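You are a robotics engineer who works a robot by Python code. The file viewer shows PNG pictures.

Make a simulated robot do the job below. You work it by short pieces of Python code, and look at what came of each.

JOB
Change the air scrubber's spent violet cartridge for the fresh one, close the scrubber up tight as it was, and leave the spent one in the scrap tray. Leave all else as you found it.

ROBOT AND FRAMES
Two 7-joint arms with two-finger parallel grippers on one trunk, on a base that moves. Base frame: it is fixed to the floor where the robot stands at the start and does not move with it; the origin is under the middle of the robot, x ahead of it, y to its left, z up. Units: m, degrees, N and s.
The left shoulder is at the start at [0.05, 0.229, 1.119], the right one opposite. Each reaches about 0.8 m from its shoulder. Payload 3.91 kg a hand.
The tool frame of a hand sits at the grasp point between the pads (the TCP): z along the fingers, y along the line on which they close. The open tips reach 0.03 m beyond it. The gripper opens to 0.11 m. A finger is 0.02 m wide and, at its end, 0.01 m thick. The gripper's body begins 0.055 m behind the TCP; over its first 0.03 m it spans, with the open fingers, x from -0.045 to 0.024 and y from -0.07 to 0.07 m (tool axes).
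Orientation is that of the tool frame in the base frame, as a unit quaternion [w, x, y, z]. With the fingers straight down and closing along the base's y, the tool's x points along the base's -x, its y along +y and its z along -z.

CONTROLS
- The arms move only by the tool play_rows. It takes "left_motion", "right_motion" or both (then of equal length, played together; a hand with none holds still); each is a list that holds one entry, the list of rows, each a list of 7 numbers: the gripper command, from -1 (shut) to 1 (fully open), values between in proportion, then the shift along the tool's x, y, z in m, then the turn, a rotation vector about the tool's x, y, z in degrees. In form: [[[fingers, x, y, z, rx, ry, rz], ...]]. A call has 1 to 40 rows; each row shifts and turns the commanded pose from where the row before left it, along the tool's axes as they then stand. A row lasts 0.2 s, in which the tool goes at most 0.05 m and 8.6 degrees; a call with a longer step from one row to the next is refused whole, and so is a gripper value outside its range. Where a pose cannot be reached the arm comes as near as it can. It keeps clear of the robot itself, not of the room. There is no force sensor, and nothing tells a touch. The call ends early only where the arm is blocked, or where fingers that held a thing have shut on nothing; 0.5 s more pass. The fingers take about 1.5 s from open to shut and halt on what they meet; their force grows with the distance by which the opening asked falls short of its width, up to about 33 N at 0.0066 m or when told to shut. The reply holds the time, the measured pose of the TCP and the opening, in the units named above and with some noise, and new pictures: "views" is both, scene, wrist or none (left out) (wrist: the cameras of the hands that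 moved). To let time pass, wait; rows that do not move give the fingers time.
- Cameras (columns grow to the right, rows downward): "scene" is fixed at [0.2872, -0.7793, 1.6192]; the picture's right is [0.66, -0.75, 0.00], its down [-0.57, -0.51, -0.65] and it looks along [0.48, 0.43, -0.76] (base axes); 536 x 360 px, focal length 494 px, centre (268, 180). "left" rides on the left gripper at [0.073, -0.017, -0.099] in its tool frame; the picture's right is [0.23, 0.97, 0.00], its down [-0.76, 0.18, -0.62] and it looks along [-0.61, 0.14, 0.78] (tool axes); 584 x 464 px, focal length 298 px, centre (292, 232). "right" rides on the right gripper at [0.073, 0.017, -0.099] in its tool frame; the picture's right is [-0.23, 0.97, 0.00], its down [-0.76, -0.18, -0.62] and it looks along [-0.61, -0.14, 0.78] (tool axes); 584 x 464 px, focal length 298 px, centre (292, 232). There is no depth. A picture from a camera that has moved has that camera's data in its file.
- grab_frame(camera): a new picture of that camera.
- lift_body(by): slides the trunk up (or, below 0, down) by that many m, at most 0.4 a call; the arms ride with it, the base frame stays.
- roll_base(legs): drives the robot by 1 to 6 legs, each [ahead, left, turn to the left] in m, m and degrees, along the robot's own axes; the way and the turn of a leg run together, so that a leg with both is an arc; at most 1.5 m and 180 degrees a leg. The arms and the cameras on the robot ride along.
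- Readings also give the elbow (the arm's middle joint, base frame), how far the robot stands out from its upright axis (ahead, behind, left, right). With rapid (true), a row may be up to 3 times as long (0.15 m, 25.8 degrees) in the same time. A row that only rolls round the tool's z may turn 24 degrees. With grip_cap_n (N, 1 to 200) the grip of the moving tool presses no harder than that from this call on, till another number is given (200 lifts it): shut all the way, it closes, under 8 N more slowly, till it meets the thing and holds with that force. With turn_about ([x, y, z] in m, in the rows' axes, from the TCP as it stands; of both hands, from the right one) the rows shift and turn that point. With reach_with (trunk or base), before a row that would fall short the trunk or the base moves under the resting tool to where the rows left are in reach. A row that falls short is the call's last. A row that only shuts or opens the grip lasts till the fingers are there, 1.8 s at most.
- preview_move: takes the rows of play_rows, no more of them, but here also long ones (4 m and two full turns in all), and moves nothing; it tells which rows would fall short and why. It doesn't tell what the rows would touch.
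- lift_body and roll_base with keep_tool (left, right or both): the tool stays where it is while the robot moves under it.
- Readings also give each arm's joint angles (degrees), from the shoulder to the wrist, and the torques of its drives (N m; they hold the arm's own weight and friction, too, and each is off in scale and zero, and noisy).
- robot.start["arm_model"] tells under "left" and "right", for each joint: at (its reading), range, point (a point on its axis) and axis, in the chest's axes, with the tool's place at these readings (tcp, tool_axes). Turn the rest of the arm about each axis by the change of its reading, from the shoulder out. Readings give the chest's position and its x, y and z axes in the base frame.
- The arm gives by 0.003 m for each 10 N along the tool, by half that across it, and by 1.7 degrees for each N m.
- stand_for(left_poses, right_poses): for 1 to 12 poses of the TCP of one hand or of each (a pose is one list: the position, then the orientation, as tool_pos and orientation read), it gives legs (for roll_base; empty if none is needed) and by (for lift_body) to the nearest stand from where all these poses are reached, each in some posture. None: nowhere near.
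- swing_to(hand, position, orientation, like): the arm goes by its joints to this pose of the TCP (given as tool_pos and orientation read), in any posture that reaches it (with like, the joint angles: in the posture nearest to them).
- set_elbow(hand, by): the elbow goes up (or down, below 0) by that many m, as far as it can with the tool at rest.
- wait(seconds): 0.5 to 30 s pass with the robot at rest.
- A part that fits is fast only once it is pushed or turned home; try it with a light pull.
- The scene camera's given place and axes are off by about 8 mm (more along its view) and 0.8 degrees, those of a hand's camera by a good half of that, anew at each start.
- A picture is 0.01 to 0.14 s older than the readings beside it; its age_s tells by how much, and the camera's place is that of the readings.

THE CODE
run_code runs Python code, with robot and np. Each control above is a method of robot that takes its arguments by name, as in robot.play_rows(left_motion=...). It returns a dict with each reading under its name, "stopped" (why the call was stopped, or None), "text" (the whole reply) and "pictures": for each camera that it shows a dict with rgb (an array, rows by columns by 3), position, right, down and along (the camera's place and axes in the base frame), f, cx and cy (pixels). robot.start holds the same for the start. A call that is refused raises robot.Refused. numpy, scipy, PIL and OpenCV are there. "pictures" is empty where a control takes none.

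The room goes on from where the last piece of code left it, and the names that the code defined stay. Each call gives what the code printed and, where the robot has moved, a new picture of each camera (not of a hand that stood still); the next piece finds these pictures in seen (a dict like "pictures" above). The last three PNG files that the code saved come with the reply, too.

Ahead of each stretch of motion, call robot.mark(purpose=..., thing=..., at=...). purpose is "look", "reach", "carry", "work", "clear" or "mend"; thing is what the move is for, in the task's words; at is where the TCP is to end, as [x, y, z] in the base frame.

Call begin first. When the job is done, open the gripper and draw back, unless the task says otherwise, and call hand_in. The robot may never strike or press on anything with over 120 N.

Request:
begin()

```text
The code runs in /workdir/runs/start0.
t: 0.0
left_tool_pos: [0.3515, -0.0294, 1.1303]
left_orientation: [0.0, 0.0, 1.0, 0.0]
left_finger_gap: 0.1099
left_joint angles: [107.5, 8.0, -71.5, 94.1, -70.2, 108.7, -87.7]
left_joint torques: [13.79, 0.44, 6.19, -1.42, 0.15, -0.07, 0.09]
left_elbow: [0.344, 0.2531, 1.2193]
right_tool_pos: [0.354, -0.4087, 1.0968]
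right_orientation: [0.0, 0.001, 1.0, 0.0]
right_finger_gap: 0.1099
right_joint angles: [1.5, 121.0, 8.3, 107.9, 122.4, -89.1, 19.5]
right_joint torques: [6.76, 8.17, 2.26, -2.4, 0.12, -0.04, 0.0]
right_elbow: [0.0641, -0.4931, 1.2811]
trunk travel left (down, up): [-0.339, 0.164]
robot x, y, heading: [-0.0031, -0.0014, -0.1]
stands out: [0.411, 0.295, 0.311, 0.564]
chest position: [-0.0004, -0.0003, 1.1194]
chest axes: [[1.0, 0.0, 0.0], [0.0, 1.0, 0.0], [0.0, 0.0, 1.0]]
at 0 s; pictures: scene, right, left
```

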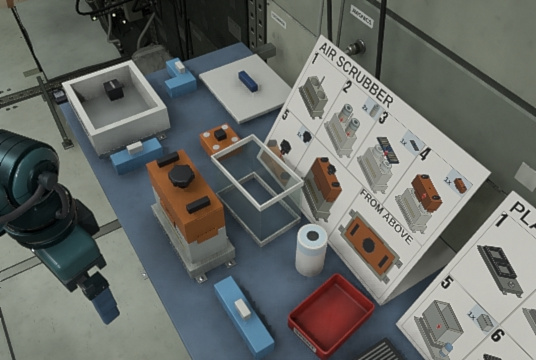

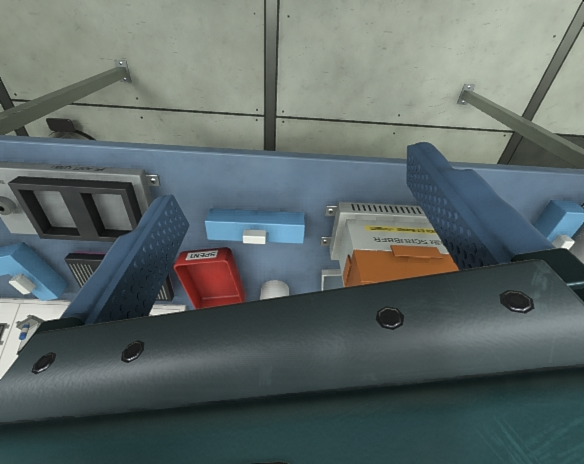

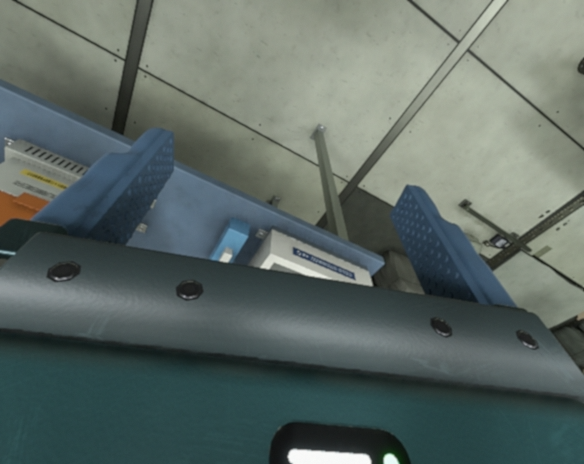

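```python
from PIL import Image
import cv2
print(robot.start.keys())
print(robot.start['arm_model'])
fr=[robot.grab_frame(camera='scene') for i in range(8)]
print(fr[0].keys())
p=fr[0]['pictures']['scene']
print({k:v for k,v in p.items() if k!='rgb'})
S0=np.mean([f['pictures']['scene']['rgb'].astype(float) for f in fr],0)
sc0=dict(p); sc0['rgb']=S0.astype(np.uint8)
def crop(img,x0,y0,x1,y1,s,name):
    im=Image.fromarray(np.asarray(img).astype(np.uint8)).crop((x0,y0,x1,y1)).resize((int((x1-x0)*s),int((y1-y0)*s)),Image.LANCZOS); im.save(name)
crop(S0,0,0,536,360,3,'a.png')
crop(S0,250,25,500,310,4.5,'b.png')
crop(S0,120,110,340,310,5.5,'c.png')
```

```text
dict_keys(['stopped', 'text', 't', 'left_tool_pos', 'left_orientation', 'left_finger_gap', 'left_joint angles', 'left_joint torques', 'left_elbow', 'right_tool_pos', 'right_orientation', 'right_finger_gap', 'right_joint angles', 'right_joint torques', 'right_elbow', 'trunk travel left (down, up)', 'robot x, y, heading', 'stands out', 'chest position', 'chest axes', 'pictures', 'arm_model'])
{'left': {'at': [107.48, 8.0, -71.49, 94.11, -70.21, 108.68, -87.74], 'range': [[-66.0, 170.0], [-23.0, 147.0], [-147.0, 147.0], [2.0, 144.0], [-164.0, 164.0], [-115.0, 115.0], [-172.0, 172.0]], 'point': [[0.05, 0.1646, 0.0], [0.05, 0.229, 0.0], [0.1378, 0.2419, 0.0277], [0.3434, 0.2534, 0.099], [0.3587, 0.1639, 0.1362], [0.3511, -0.0292, 0.2015], [0.3512, -0.0292, 0.1465]], 'axis': [[0.0, -1.0, 0.0], [-0.3003, 0.0, 0.9538], [-0.9446, -0.1392, -0.2974], [0.3269, -0.3144, -0.8912], [0.0373, 0.9466, -0.3202], [0.9992, -0.0392, 0.0005], [-0.0005, 0.0, 1.0]], 'slides': [False, False, False, False, False, False, False], 'tcp': [0.3512, -0.0292, 0.0115], 'tool_axes': [[-1.0, -0.0002, -0.0005], [-0.0002, 1.0, 0.0], [0.0005, 0.0, -1.0]]}, 'right':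 {'at': [1.52, 121.0, 8.32, 107.9, 122.42, -89.12, 19.54], 'range': [[-66.0, 170.0], [-23.0, 147.0], [-147.0, 147.0], [2.0, 144.0], [-164.0, 164.0], [-115.0, 115.0], [-172.0, 172.0]], 'point': [[0.05, -0.1646, 0.0], [0.05, -0.229, 0.0], [0.0487, -0.3087, 0.0479], [0.0655, -0.4932, 0.1626], [0.1617, -0.477, 0.1719], [0.354, -0.4088, 0.1688], [0.354, -0.4088, 0.1138]], 'axis': [[0.0, -1.0, 0.0], [-0.9996, 0.0, -0.0266], [-0.0137, -0.8572, 0.5148], [-0.1672, 0.5096, 0.844], [0.9423, 0.3344, -0.0152], [0.3345, -0.9424, 0.0], [0.0001, 0.0, -1.0]], 'slides': [False, False, False, False, False, False, False], 'tcp': [0.354, -0.4088, -0.0212], 'tool_axes': [[-1.0, -0.0001, -0.0001], [-0.0001, 1.0, 0.0], [0.0001, 0.0, -1.0]]}}
dict_keys(['stopped', 'text', 'taken', 'pictures'])
{'position': array([ 0.2872, -0.7793,  1.6192]), 'right': array([ 0.6642, -0.7476,  0.    ]), 'down': array([-0.569 , -0.5055, -0.6486]), 'along': array([ 0.4849,  0.4308, -0.7611]), 'f': 494.5, 'cx': 268.0, 'cy': 180.0, 'age_s': 0.039}
at 0 s; pictures: a.png, b.png, c.png
```

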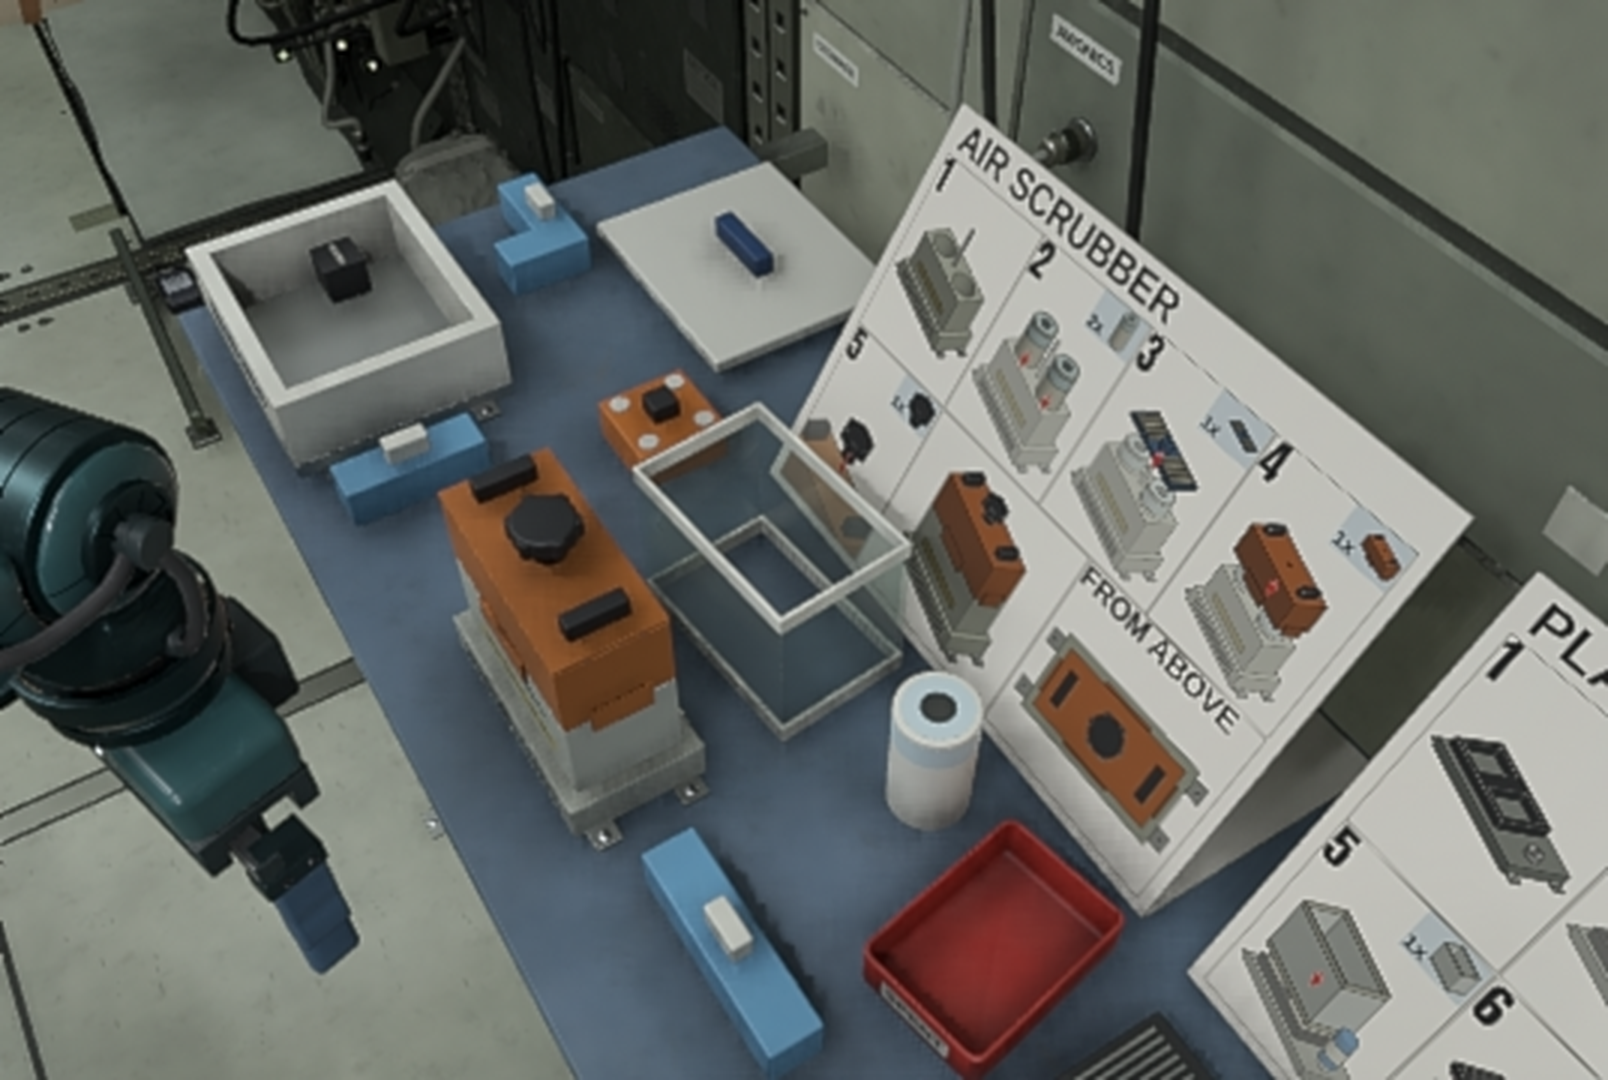

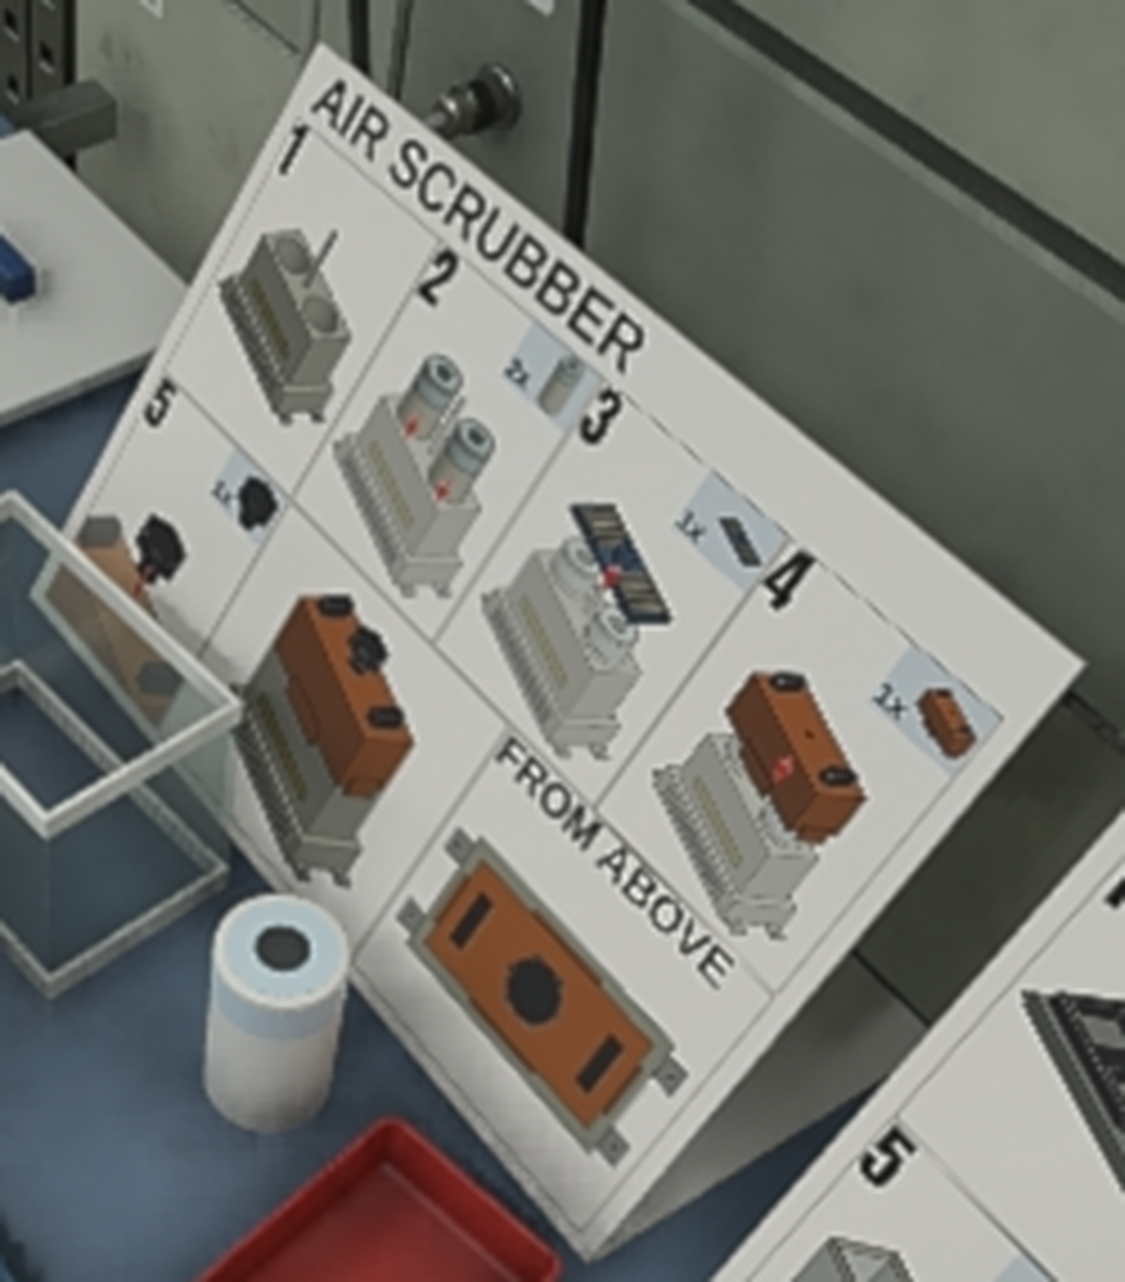

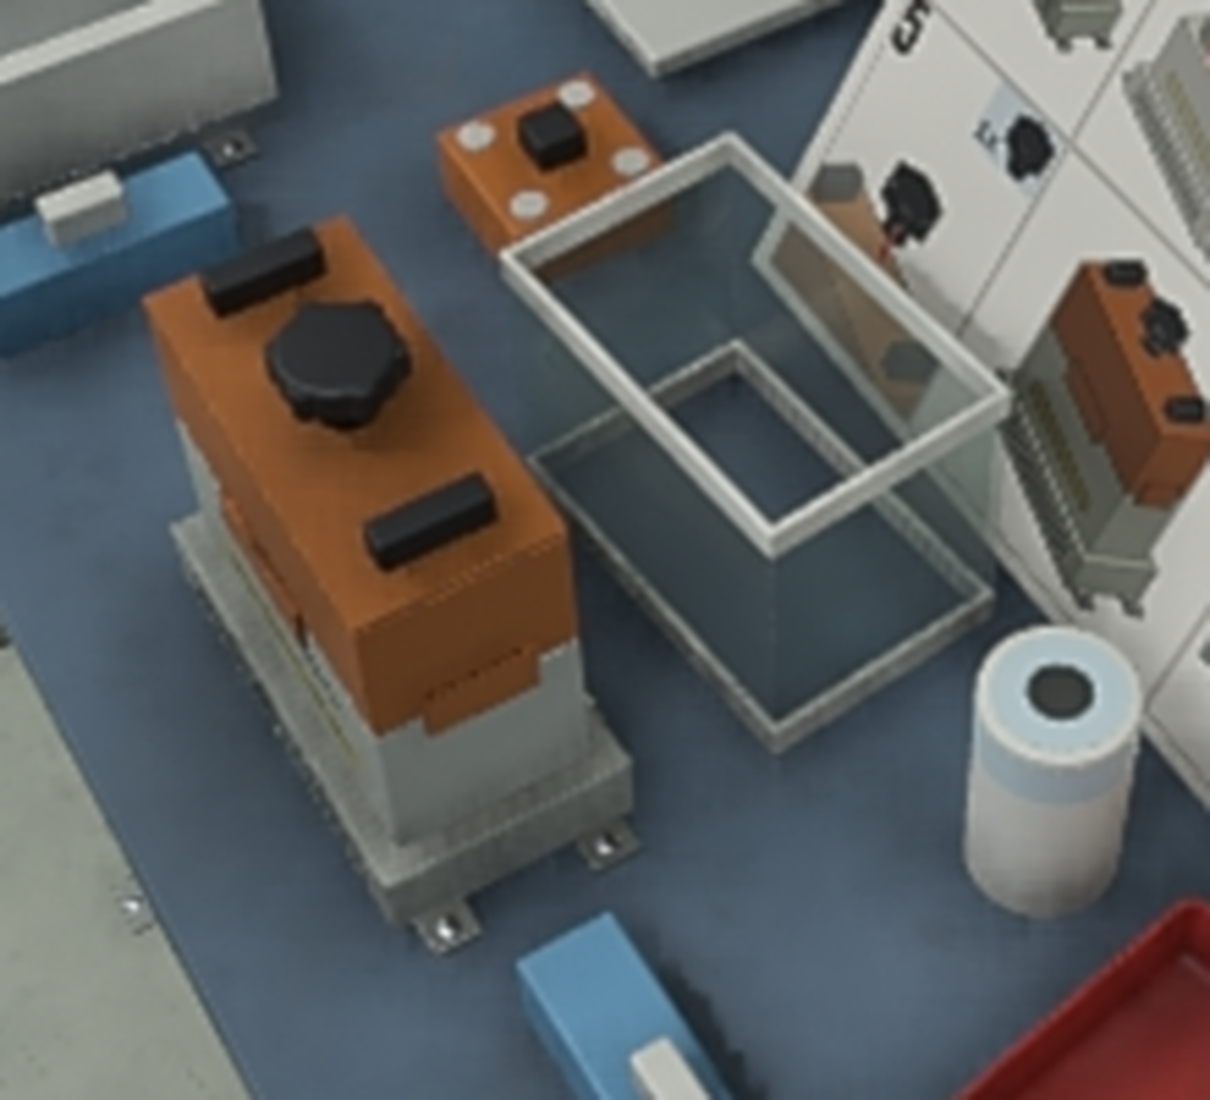

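```python
def avg(cam,n=6):
    fr=[robot.grab_frame(camera=cam)['pictures'][cam] for i in range(n)]
    d=dict(fr[0]); d['rgb']=np.mean([f['rgb'].astype(float) for f in fr],0).astype(np.uint8)
    for k in ['position','right','down','along']:
        d[k]=np.mean([f[k] for f in fr],0)
    return d
r0=avg('right'); l0=avg('left')
for d in (r0,l0): print({k:v for k,v in d.items() if k!='rgb'})
crop(r0['rgb'],150,130,480,330,5,'a.png')
crop(r0['rgb'],0,100,584,380,2.8,'b.png')
crop(l0['rgb'],0,60,420,310,3.8,'c.png')
```

```text
{'position': array([ 0.2793, -0.3912,  1.1962]), 'right': array([ 0.2279,  0.9737, -0.0012]), 'down': array([ 0.7615, -0.1773,  0.6235]), 'along': array([ 0.6069, -0.143 , -0.7818]), 'f': 297.9, 'cx': 292.0, 'cy': 232.0, 'age_s': 0.045}
{'position': array([ 0.2793, -0.0467,  1.2289]), 'right': array([-2.284e-01,  9.736e-01, -3.000e-04]), 'down': array([0.7613, 0.1789, 0.6232]), 'along': array([ 0.6067,  0.1422, -0.782 ]), 'f': 297.9, 'cx': 292.0, 'cy': 232.0, 'age_s': 0.048}
at 0 s; pictures: a.png, b.png, c.png
```

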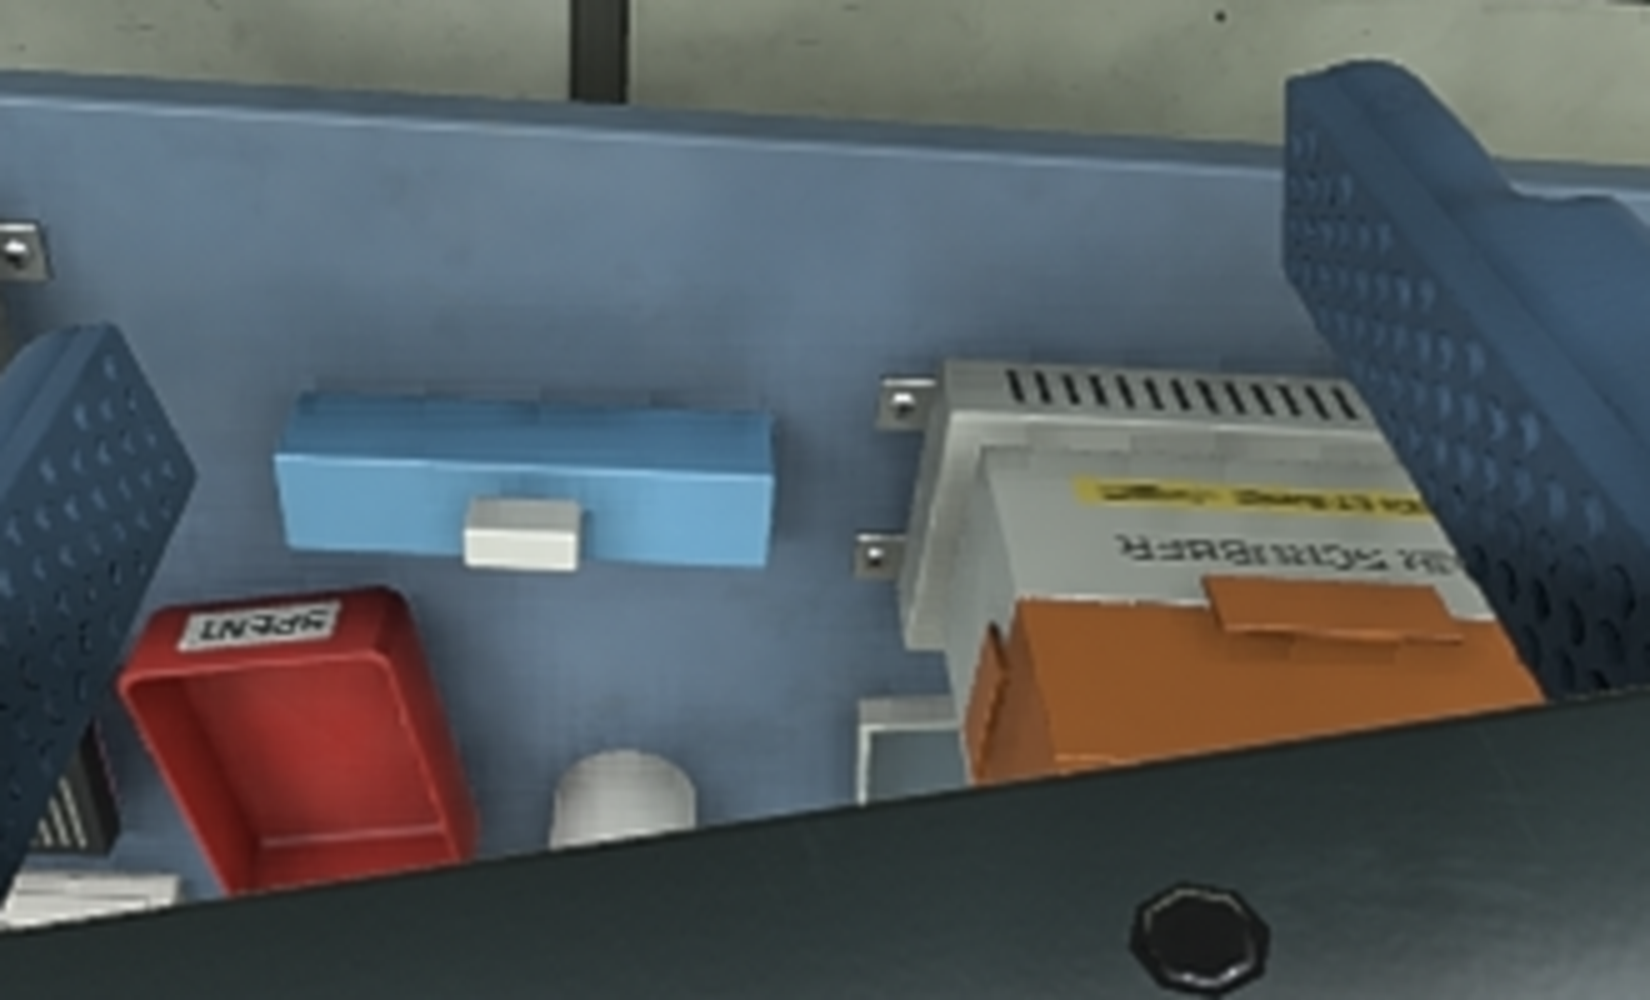

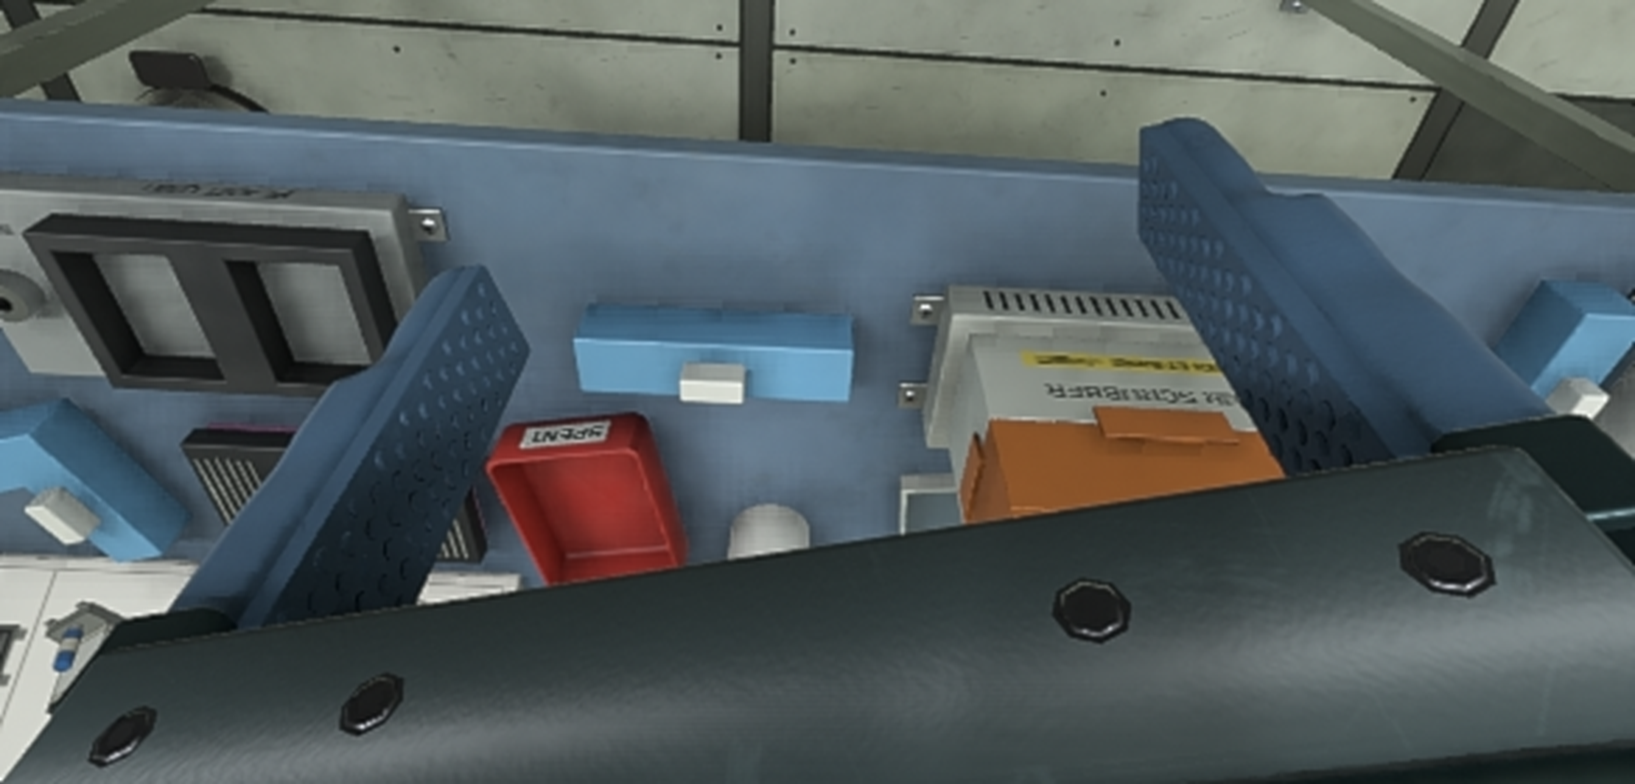

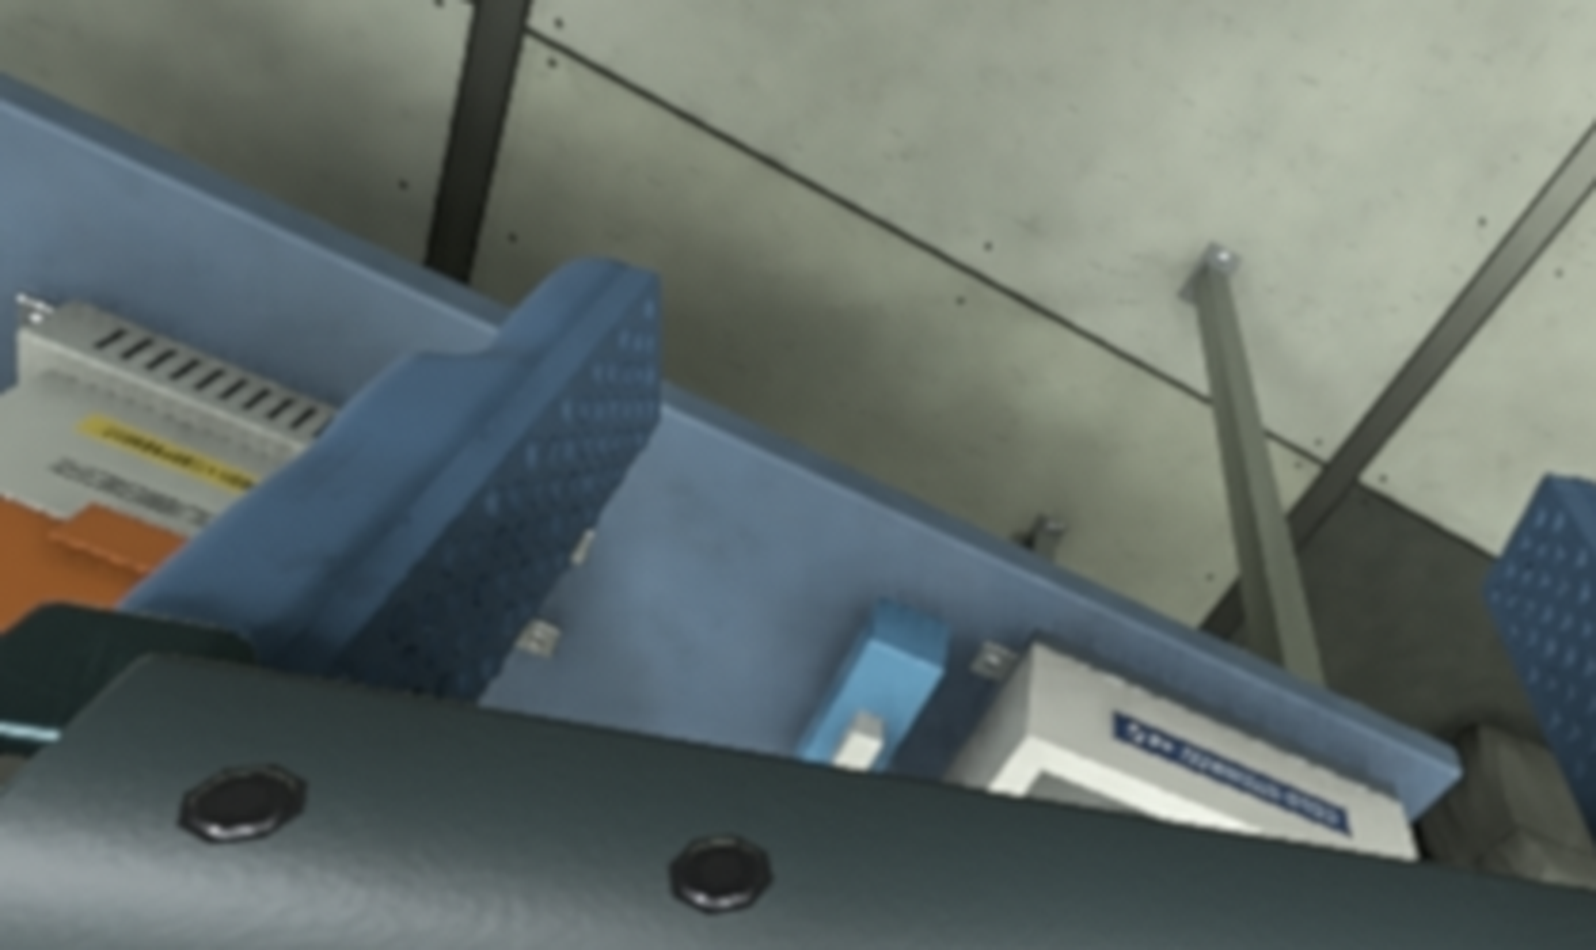

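```python
np.set_printoptions(precision=4,suppress=True,linewidth=150)
from scipy.spatial.transform import Rotation as Rot
def ray(c,uv):
    d=np.array(c['along'])+np.array(c['right'])*(uv[0]-c['cx'])/c['f']+np.array(c['down'])*(uv[1]-c['cy'])/c['f']
    return np.array(c['position']),d/np.linalg.norm(d)
def tri(*obs):
    A=np.zeros((3,3));b=np.zeros(3)
    rs=[ray(c,uv) for c,uv in obs]
    for o,d in rs:
        M=np.eye(3)-np.outer(d,d);A+=M;b+=M@o
    p=np.linalg.solve(A,b)
    return p,[round(float(np.linalg.norm(np.cross(p-o,d))),4) for o,d in rs]
def onz(c,uv,z):
    o,d=ray(c,uv);return o+d*(z-o[2])/d[2]
def proj(c,p):
    v=np.array(p)-c['position'];z=v@c['along']
    return np.stack([c['cx']+c['f']*(v@c['right'])/z,c['cy']+c['f']*(v@c['down'])/z],-1)
U=lambda x0,y0,s:(lambda x,y:(x0+x/s,y0+y/s))
sc=U(120,110,5.5); ra=U(150,130,5); sa=U(0,0,3); lc=U(0,60,3.8)
for n,a,b in [('boltF',sc(445,930),ra(902,403)),('boltB',sc(605,847),ra(876,555)),('covBot',sc(380,737),ra(1018,600)),('covTop',sc(358,628),ra(1057,762)),('baseTop',sc(388,885),ra(945,412)),('blueF',sc(518,965),ra(773,475)),('blueB',sc(610,912),ra(767,565)),('blueF2',sa(775,1060),ra(277,457)),('blueB2',sa(822,1022),ra(289,548)),('tray',sa(866,950),ra(385,655)),('tray2',sa(975,1058),ra(122,685)),('glass',sc(778,752),ra(860,700))]:
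    print(n,*tri((sc0,a),(r0,b)))
print(tri((l0,lc(35,315)),(r0,ra(902,403))))
```

```text
boltF [ 0.5386 -0.3942  0.8253] [0.0015, 0.0015]
boltB [ 0.5957 -0.4115  0.8257] [0.0017, 0.0017]
covBot [ 0.5427 -0.374   0.9147] [0.0013, 0.0013]
covTop [ 0.5436 -0.3734  0.9692] [0.0004, 0.0004]
baseTop [ 0.5285 -0.3818  0.8501] [0.0, 0.0]
blueF [ 0.5364 -0.4338  0.8526] [0.0011, 0.0011]
blueB [ 0.5687 -0.4425  0.8534] [0.0012, 0.0012]
blueF2 [ 0.4989 -0.571   0.8521] [0.0003, 0.0003]
blueB2 [ 0.5281 -0.5779  0.858 ] [0.0005, 0.0005]
tray [ 0.5767 -0.5677  0.8554] [0.0009, 0.0009]
tray2 [ 0.5656 -0.6503  0.8616] [0.0002, 0.0002]
glass [ 0.6635 -0.4282  0.8229] [0.0019, 0.0019]
(array([ 0.5299, -0.3929,  0.8312]), [0.005, 0.005])
at 0 s; pictures: none, as the robot has not moved
```

```python
ZT=0.823
def ortho(c,z,x0,x1,y0,y1,res=0.001,grid=0.05,name=None):
    # picture: up = +x, left = +y
    xs=np.arange(x1,x0,-res);ys=np.arange(y1,y0,-res)
    X,Y=np.meshgrid(xs,ys,indexing='ij');P=np.stack([X,Y,np.full_like(X,z)],-1)
    uv=proj(c,P).astype(np.float32)-0.5
    im=cv2.remap(np.ascontiguousarray(c['rgb']),uv[...,0],uv[...,1],cv2.INTER_CUBIC)
    if grid:
        ov=im.copy()
        for x in np.arange(np.ceil(x0/grid)*grid,x1,grid):
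            r=int(round((x1-x)/res));cv2.line(ov,(0,r),(im.shape[1],r),(255,255,0),1);cv2.putText(im,'%.3f'%x,(2,r-2),0,0.45,(255,255,0),1);cv2.putText(ov,'%.3f'%x,(2,r-2),0,0.45,(255,255,0),1)
        for y in np.arange(np.ceil(y0/grid)*grid,y1,grid):
            r=int(round((y1-y)/res));cv2.line(ov,(r,0),(r,im.shape[0]),(255,255,0),1);cv2.putText(im,'%.3f'%y,(r+2,12),0,0.4,(255,255,0),1);cv2.putText(ov,'%.3f'%y,(r+2,12),0,0.4,(255,255,0),1)
        im=cv2.addWeighted(im,0.7,ov,0.3,0)
    if name: Image.fromarray(im).save(name)
    return im
ortho(sc0,ZT,0.35,1.15,-0.8,0.3,0.0008,name='a.png')
ortho(r0,ZT,0.35,0.85,-1.0,0.1,0.0008,name='b.png')
ortho(l0,ZT,0.35,0.85,-0.6,0.3,0.0008,name='c.png')
for n,uv in [('c1',sc(358,628)),('c2',sc(567,530)),('c3',sc(345,215)),('c4',sc(143,298))]:
    print(n,onz(sc0,uv,0.969))
for z in [0.98,0.99,1.0,1.01]:
    print(z,'knob',onz(sc0,sc(338,352),z),'h1',onz(sc0,sc(430,512),z),'h2',onz(sc0,sc(263,262),z))
for z in [0.90,0.91,0.92,0.93]:
    print(z,'cart',onz(sc0,sc(1060,692),z),onz(sc0,sc(977,692),z),onz(sc0,sc(1142,692),z))
print(onz(sc0,sc(1042,845),ZT))
for z in [0.91,0.92,0.93,0.94]: print(onz(sc0,sc(772,540),z))
```

```text
c1 [ 0.5434 -0.3737  0.969 ]
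c2 [ 0.6094 -0.3938  0.969 ]
c3 [ 0.6535 -0.2457  0.969 ]
c4 [ 0.5851 -0.2248  0.969 ]
0.98 knob [ 0.6059 -0.2975  0.98  ] h1 [ 0.5816 -0.3652  0.98  ] h2 [ 0.6157 -0.2507  0.98  ]
0.99 knob [ 0.6009 -0.305   0.99  ] h1 [ 0.577  -0.3716  0.99  ] h2 [ 0.6106 -0.259   0.99  ]
1.0 knob [ 0.5959 -0.3126  1.    ] h1 [ 0.5724 -0.3781  1.    ] h2 [ 0.6054 -0.2673  1.    ]
1.01 knob [ 0.5909 -0.3201  1.01  ] h1 [ 0.5678 -0.3846  1.01  ] h2 [ 0.6003 -0.2755  1.01  ]
0.9 cart [ 0.7016 -0.5154  0.9   ] [ 0.6841 -0.4957  0.9   ] [ 0.7189 -0.5348  0.9   ]
0.91 cart [ 0.6959 -0.5191  0.91  ] [ 0.6786 -0.4997  0.91  ] [ 0.7129 -0.5382  0.91  ]
0.92 cart [ 0.6901 -0.5228  0.92  ] [ 0.6731 -0.5036  0.92  ] [ 0.7069 -0.5416  0.92  ]
0.93 cart [ 0.6843 -0.5264  0.93  ] [ 0.6676 -0.5076  0.93  ] [ 0.7009 -0.545   0.93  ]
[ 0.6935 -0.5209  0.823 ]
[ 0.6802 -0.4118  0.91  ]
[ 0.6746 -0.417   0.92  ]
[ 0.6691 -0.4222  0.93  ]
[ 0.6636 -0.4274  0.94  ]
at 0 s; pictures: a.png, b.png, c.png
```

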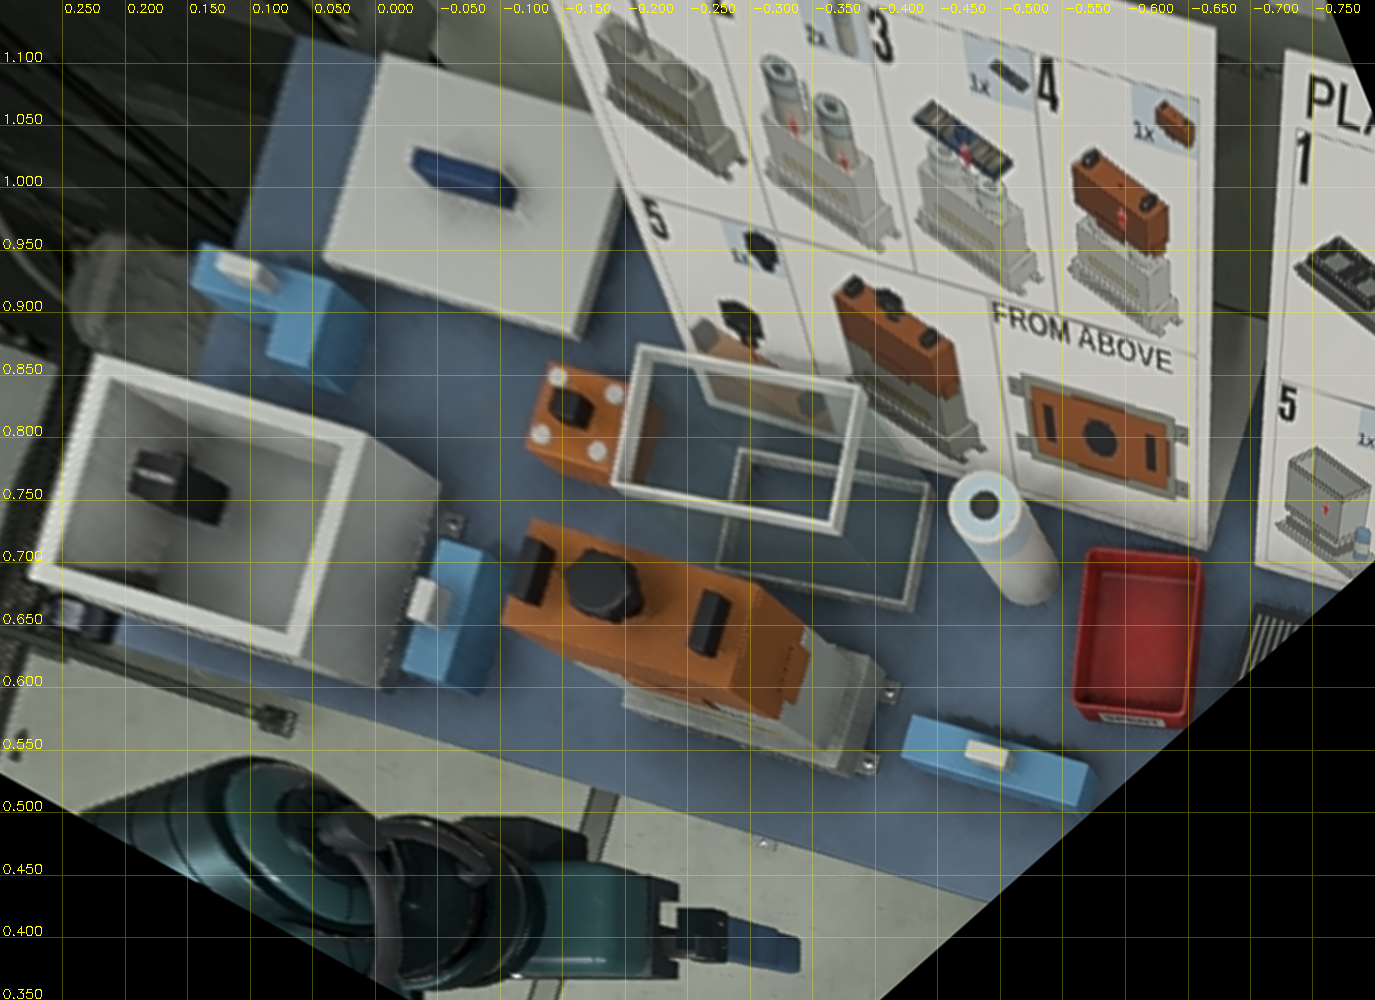

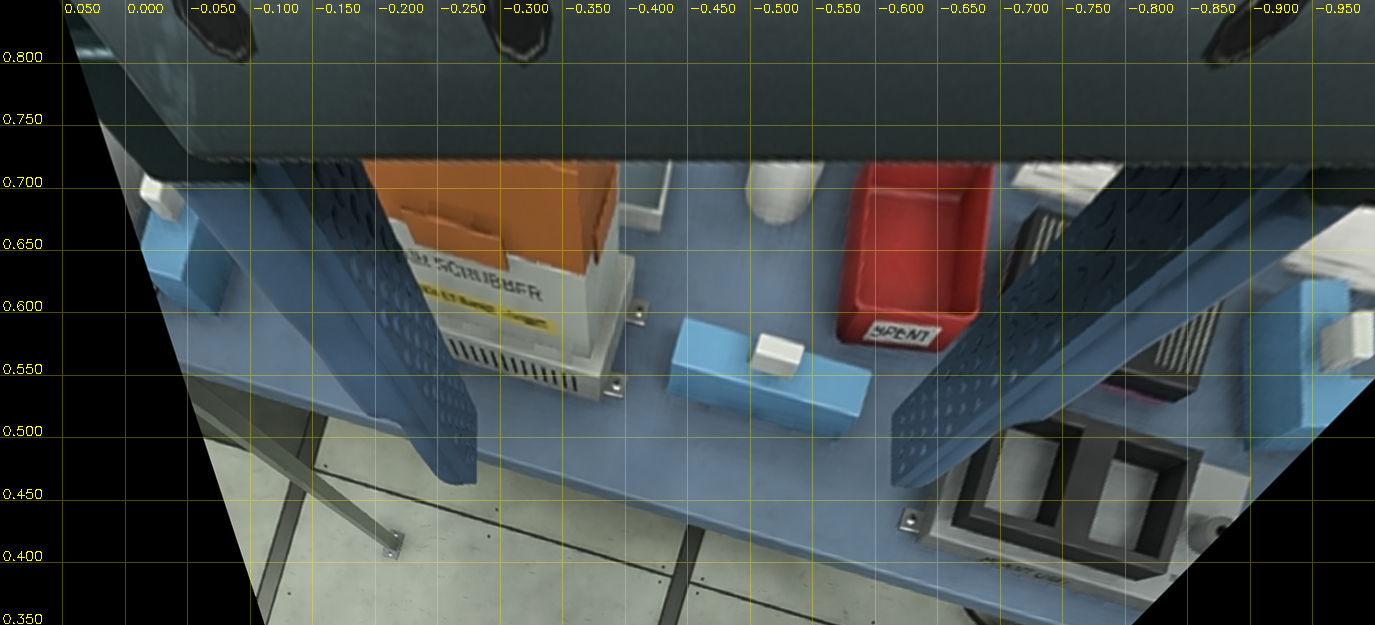

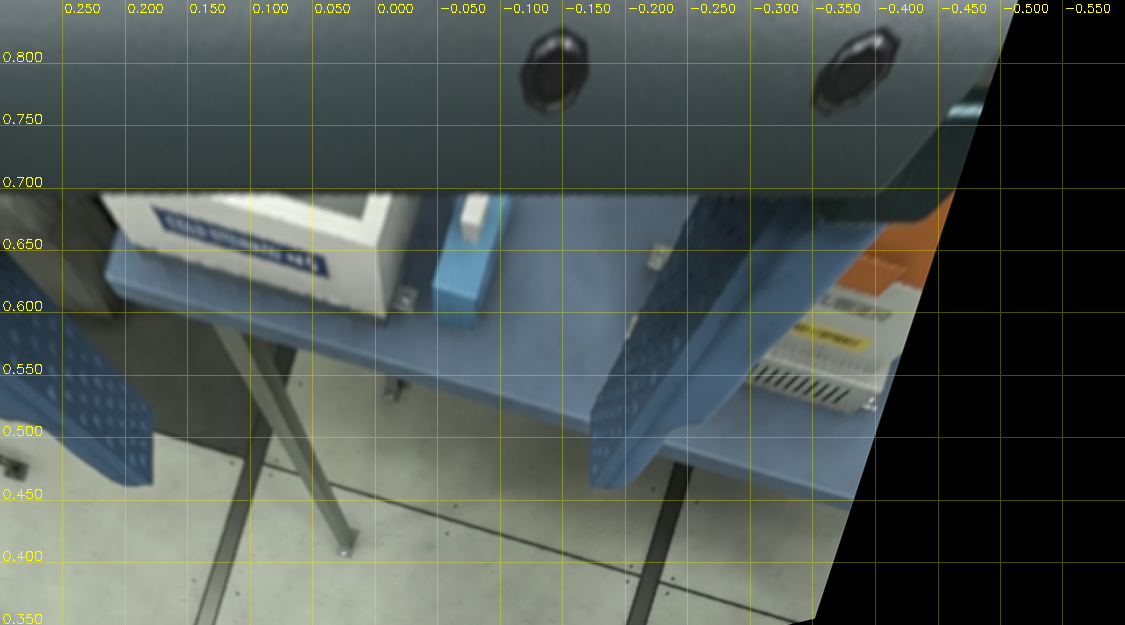

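```python
print(onz(r0,(123,72),0),onz(r0,(466,95),0),onz(l0,(320,130),0),onz(r0,(62,125),0))
TH=-16.0
C=np.array([0.598,-0.3095])
def uvw(u,v,z):
    t=np.radians(TH);return np.array([C[0]+u*np.cos(t)-v*np.sin(t),C[1]+u*np.sin(t)+v*np.cos(t),z])
def touv(p):
    t=np.radians(TH);d=np.array(p)[:2]-C;return np.array([d[0]*np.cos(t)+d[1]*np.sin(t),-d[0]*np.sin(t)+d[1]*np.cos(t),p[2]])
R0=Rot.from_quat([0,1,0,0])
def Ryaw(y): return Rot.from_euler('z',y,degrees=True)*R0
def q_of(R): x,y,z,w=R.as_quat(); return [w,x,y,z]
def R_of(q): return Rot.from_quat([q[1],q[2],q[3],q[0]])
def pose(p,y): return [float(a) for a in list(p)+q_of(Ryaw(y))]
r=robot.stand_for(left_poses=[pose(uvw(0,0,1.0),TH),pose(uvw(0,0,1.08),TH)],right_poses=[pose(uvw(0,0,0.96),TH+90),pose(uvw(0,0,1.1),TH+90),pose(uvw(0,0.157,0.88),TH),pose(uvw(0.15,-0.177,0.91),TH),pose(uvw(0.15,-0.177,1.1),TH),pose(uvw(0.12,-0.277,0.91),TH),pose(uvw(-0.07,-0.2,0.85),TH+90)])
print(r['text'])
for n,p in [('edge',onz(r0,ra(0,100),ZT)),('edge',onz(r0,ra(1280,172),ZT)),('blueL',onz(l0,lc(875,605),ZT)),('blueLs',onz(sc0,sa(360,527),ZT)),('blueLs2',onz(sc0,sc(238,255),ZT)),('board',onz(sc0,sa(1143,915),ZT)),('blueR',[0.5364,-0.4338,0]),('blueR',[0.5281,-0.5779,0]),('glass',[0.6635,-0.4282,0]),('tray',[0.5767,-0.5677,0])]:
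    print(n,touv(p))
```

```text
[ 0.3528 -1.0345  0.    ] [0.7154 0.1763 0.    ] [0.68   0.1662 0.    ] [ 0.4667 -1.3806  0.    ]
legs: [[0.3, -0.15, 0.0]]
by: 0.1
edge [-0.1149 -0.3454  0.823 ]
edge [-0.1114 -0.0035  0.823 ]
blueL [-0.0697  0.2183  0.823 ]
blueLs [-0.0658  0.215   0.823 ]
blueLs2 [0.0358 0.2173 0.823 ]
board [ 0.2071 -0.311   0.823 ]
blueR [-0.025  -0.1365  0.    ]
blueR [ 0.0068 -0.2773  0.    ]
glass [ 0.0957 -0.096   0.    ]
tray [ 0.0507 -0.2541  0.    ]
at 0 s; pictures: scene
```

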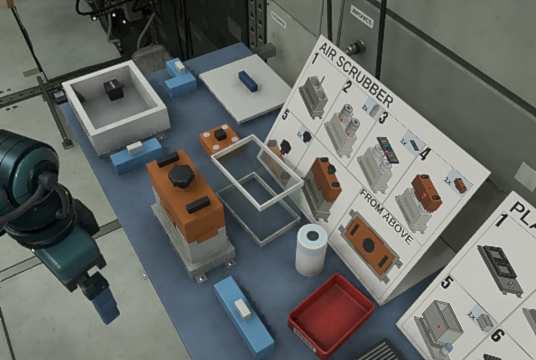

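```python
from scipy.optimize import least_squares
AM=robot.start['arm_model']
def fk(h,q):
    m=AM[h];R=np.eye(3);t=np.zeros(3);pts=[]
    for i in range(7):
        a=np.array(m['axis'][i]);p=np.array(m['point'][i])
        pts.append(R@p+t)
        Ri=Rot.from_rotvec(a/np.linalg.norm(a)*np.radians(q[i]-m['at'][i])).as_matrix()
        t=R@(p-Ri@p)+t;R=R@Ri
    return R@np.array(m['tcp'])+t,R@np.array(m['tool_axes']).T,np.array(pts)
def ik(h,p,R,q0):
    m=AM[h];lo,hi=np.array(m['range']).T
    def f(q):
        a,b,_=fk(h,q);return np.r_[(a-p)*100,Rot.from_matrix(b@R.T).as_rotvec()*20,(q-q0)*0.0005]
    s=least_squares(f,np.clip(q0,lo+3.1,hi-3.1),bounds=(lo+3,hi-3),max_nfev=60)
    return s.x,np.linalg.norm(s.fun[:6])
for h in ['left','right']:
    P=np.array(AM[h]['point']);print(np.linalg.norm(P[3]-P[1]),np.linalg.norm(P[5]-P[3]))
    q=list(AM[h]['at']);
    for e in [2,10,20,30,50]:
        q[3]=e;_,_,pp=fk(h,q);print(e,np.linalg.norm(pp[5]-pp[1]))
for D in [0.43]:
  for cz in [1.12,1.2]:
    print(D,cz)
    for h,u,v,z,y in [('left',0,0,1.0,0),('left',0,0,1.08,0),('left',-0.1,0.38,1.08,0),('right',0,0,0.96,90),('right',0,0,1.08,90),('right',0,0.157,1.08,0),('right',0,0.157,0.88,0),('right',0.15,-0.177,0.91,90),('right',0.15,-0.177,1.08,90),('right',0.12,-0.277,0.91,90),('right',-0.07,-0.2,0.85,90)]:
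        q,e=ik(h,np.array([u+D,v,z-cz]),Ryaw(y).as_matrix(),np.array(AM[h]['at']))
        print(h,u,v,z,y,q.round(0),round(e,3),fk(h,q)[2][3]+[-D,0,cz])
```

```text
0.3106121697551466 0.3007129860847383
2 0.6106232166008005
10 0.6111788555635286
20 0.6076883169059005
30 0.5995741477170913
50 0.5697568916377186
0.31061334485176256 0.30065603270182356
2 0.6105592728075604
10 0.611126815112207
20 0.6076515182819409
30 0.5995528856265501
50 0.5697671148348263
0.43 1.12
left 0 0 1.0 0 [  95.   15.  -83.   93.  -85.   98. -101.] 0.0 [-0.0762  0.2877  1.1468]
left 0 0 1.08 0 [ 102.   13.  -77.   87.  -79.  106. -102.] 0.0 [-0.0803  0.2773  1.1859]
left -0.1 0.38 1.08 0 [ 125.   83.  -97.  117.  -73.  112. -142.] 0.0 [-0.3298  0.5338  1.1521]
right 0 0 0.96 90 [-63. 144.  67. 117. 106. -58. -16.] 9.651 [-0.1433 -0.3963  1.2317]
right 0 0 1.08 90 [-63. 144.  84. 110. 113. -75. -17.] 8.838 [-0.1452 -0.395   1.2374]
right 0 0.157 1.08 0 [-63. 144.  83. 117. 111. -53.  80.] 20.225 [-0.145  -0.3951  1.2369]
right 0 0.157 0.88 0 [-63. 144.  60. 124.  98. -35.  82.] 23.537 [-0.1429 -0.3972  1.2295]
right 0.15 -0.177 0.91 90 [-63. 144.  48.  90. 113. -55. -49.] 6.687 [-0.1427 -0.3991  1.226 ]
right 0.15 -0.177 1.08 90 [-63. 144.  73.  79. 111. -85. -50.] 4.893 [-0.1439 -0.3956  1.2339]
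right 0.12 -0.277 0.91 90 [-63. 144.  41.  81. 119. -62. -61.] 1.141 [-0.1428 -0.4005  1.224 ]
right -0.07 -0.2 0.85 90 [-57. 144.  33. 124.  95. -46. -18.] 0.0 [-0.1549 -0.4024  1.2454]
0.43 1.2
left 0 0 1.0 0 [  88.   15.  -89.   94.  -92.   90. -101.] 0.0 [-0.0758  0.291   1.1891]
left 0 0 1.08 0 [  95.   15.  -83.   93.  -85.   98. -101.] 0.0 [-0.0762  0.2877  1.2268]
left -0.1 0.38 1.08 0 [  96.   88.  -82.  123.  -82.  102. -144.] 0.0 [-0.3478  0.5379  1.2063]
right 0 0 0.96 90 [-63. 144.  55. 120.  99. -45. -14.] 11.798 [-0.1428 -0.3979  1.308 ]
right 0 0 1.08 90 [-63. 144.  73. 115. 108. -64. -16.] 9.064 [-0.1438 -0.3957  1.3137]
right 0 0.157 1.08 0 [-63. 144.  73. 120. 106. -46.  80.] 20.766 [-0.1439 -0.3956  1.3139]
right 0 0.157 0.88 0 [-63. 144.  51. 125.  92. -29.  84.] 26.634 [-0.1427 -0.3985  1.3069]
right 0.15 -0.177 0.91 90 [-63. 144.  38.  95. 111. -40. -47.] 9.698 [-0.1429 -0.4012  1.3031]
right 0.15 -0.177 1.08 90 [-63. 144.  61.  84. 112. -72. -49.] 4.973 [-0.143 -0.397  1.31 ]
right 0.12 -0.277 0.91 90 [-63. 144.  30.  88. 119. -44. -60.] 4.349 [-0.1435 -0.4031  1.3011]
right -0.07 -0.2 0.85 90 [-63. 144.  25. 122.  83. -34. -13.] 3.32 [-0.1439 -0.4044  1.2999]
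at 0 s; pictures: none, as the robot has not moved
```

```python
for D in [0.43]:
  for cz in [1.12,1.2]:
    print(D,cz)
    for h,u,v,z,y in [('right',0,0,0.96,90),('right',0,0,1.08,90),('right',0,0.157,1.08,0),('right',0,0.157,0.88,0),('right',0.15,-0.177,0.91,90),('right',0.15,-0.177,1.08,90),('right',0.12,-0.277,0.91,90),('right',-0.07,-0.2,0.85,90),('right',-0.05,-0.2,1.08,45)]:
        q,e=ik(h,np.array([u+D,v,z-cz]),Ryaw(y).as_matrix(),np.array([80,20,80,90,85,-98,0.]))
        print(h,u,v,z,y,q.round(0),round(e,3),fk(h,q)[2][3]+[-D,0,cz])
```

```text
0.43 1.12
right 0 0 0.96 90 [  74.   11.  -65.   94.   75. -112.  -13.] 0.0 [-0.0818 -0.2686  1.0425]
right 0 0 1.08 90 [  95.   11.  -69.   88.   95. -112.  -11.] 0.0 [-0.074  -0.2682  1.1561]
right 0 0.157 1.08 0 [  97.  -20.  -65.   54.   82. -112.   74.] 0.0 [-0.0979 -0.1059  1.1618]
right 0 0.157 0.88 0 [  62.  -20.  -61.   62.   46. -107.   68.] 0.0 [-0.1235 -0.1065  0.9947]
right 0.15 -0.177 0.91 90 [  64.   16.  -41.   66.   47. -112.  -60.] 0.0 [-0.1035 -0.3042  1.0002]
right 0.15 -0.177 1.08 90 [  96.   22.  -70.   58.   83. -112.  -54.] 0.0 [-0.0873 -0.3251  1.1598]
right 0.12 -0.277 0.91 90 [  60.   33.  -40.   77.   56. -112.  -64.] 0.0 [-0.1411 -0.3857  0.9981]
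right -0.07 -0.2 0.85 90 [  35.   43.  -42.  124.   60. -112.  -31.] 0.0 [-0.2318 -0.4315  0.9369]
right -0.05 -0.2 1.08 45 [  97.   49.  -68.  115.  106. -112.   24.] 0.0 [-0.1656 -0.4514  1.1525]
0.43 1.2
right 0 0 0.96 90 [  59.    9.  -61.   94.   58. -112.  -20.] 0.0 [-0.1112 -0.2598  1.0474]
right 0 0 1.08 90 [  81.   11.  -66.   93.   82. -112.  -11.] 0.0 [-0.0746 -0.2698  1.1602]
right 0 0.157 1.08 0 [  82.  -19.  -64.   61.   68. -111.   74.] 0.0 [-0.0946 -0.1102  1.1699]
right 0 0.157 0.88 0 [ 55. -20. -64.  56.  40. -98.  64.] 0.0 [-0.1427 -0.1061  1.0417]
right 0.15 -0.177 0.91 90 [  53.   10.  -30.   63.   31. -107.  -68.] 0.0 [-0.1251 -0.275   1.0286]
right 0.15 -0.177 1.08 90 [  81.   22.  -57.   65.   68. -112.  -54.] 0.0 [-0.0877 -0.3278  1.1644]
right 0.12 -0.277 0.91 90 [  47.   26.  -29.   74.   40. -108.  -72.] 0.001 [-0.1595 -0.355   1.0212]
right -0.07 -0.2 0.85 90 [  20.   37.  -37.  118.   43. -107.  -43.] 0.001 [-0.2777 -0.4039  0.9645]
right -0.05 -0.2 1.08 45 [  76.   49.  -59.  120.   92. -112.   24.] 0.0 [-0.1683 -0.4522  1.1569]
at 0 s; pictures: none, as the robot has not moved
```

```python
tgt=uvw(-0.43,0.03,0)[:2]
h=np.radians(-TH/2);al=np.array([[np.cos(h),-np.sin(h)],[np.sin(h),np.cos(h)]])@tgt/(np.sin(h)/h)
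print(tgt,al)
robot.mark(purpose='reach',thing="air scrubber's star knob",at=[float(a) for a in uvw(-0.078,0,1.13)])
last=robot.roll_base(legs=[[float(al[0]),float(al[1]),TH]])
print(last['text'])
```

```text
[ 0.1929 -0.1621] [ 0.2143 -0.1341]
t: 1.7
left_tool_pos: [0.5228, -0.2896, 1.1302]
left_orientation: [0.0, 0.14, 0.99, 0.003]
left_finger_gap: 0.1099
left_joint angles: [107.5, 8.0, -71.5, 94.0, -70.2, 108.7, -87.8]
left_joint torques: [14.05, 0.43, 6.33, -1.38, 0.16, -0.02, 0.07]
left_elbow: [0.5942, -0.0149, 1.2165]
right_tool_pos: [0.4197, -0.655, 1.0957]
right_orientation: [-0.001, 0.14, 0.99, 0.002]
right_finger_gap: 0.1099
right_joint angles: [1.5, 120.9, 8.3, 107.9, 122.5, -89.1, 19.5]
right_joint torques: [6.54, 8.74, 2.49, -2.27, 0.22, -0.08, 0.0]
right_elbow: [0.1186, -0.6531, 1.2816]
trunk travel left (down, up): [-0.339, 0.164]
robot x, y, heading: [0.1956, -0.1614, -16.4]
stands out: [0.412, 0.295, 0.31, 0.566]
chest position: [0.1938, -0.1639, 1.1184]
chest axes: [[0.9606, -0.2779, -0.0014], [0.2779, 0.9606, 0.0015], [0.0009, -0.0019, 1.0]]
at 2 s; pictures: scene, right, left
```

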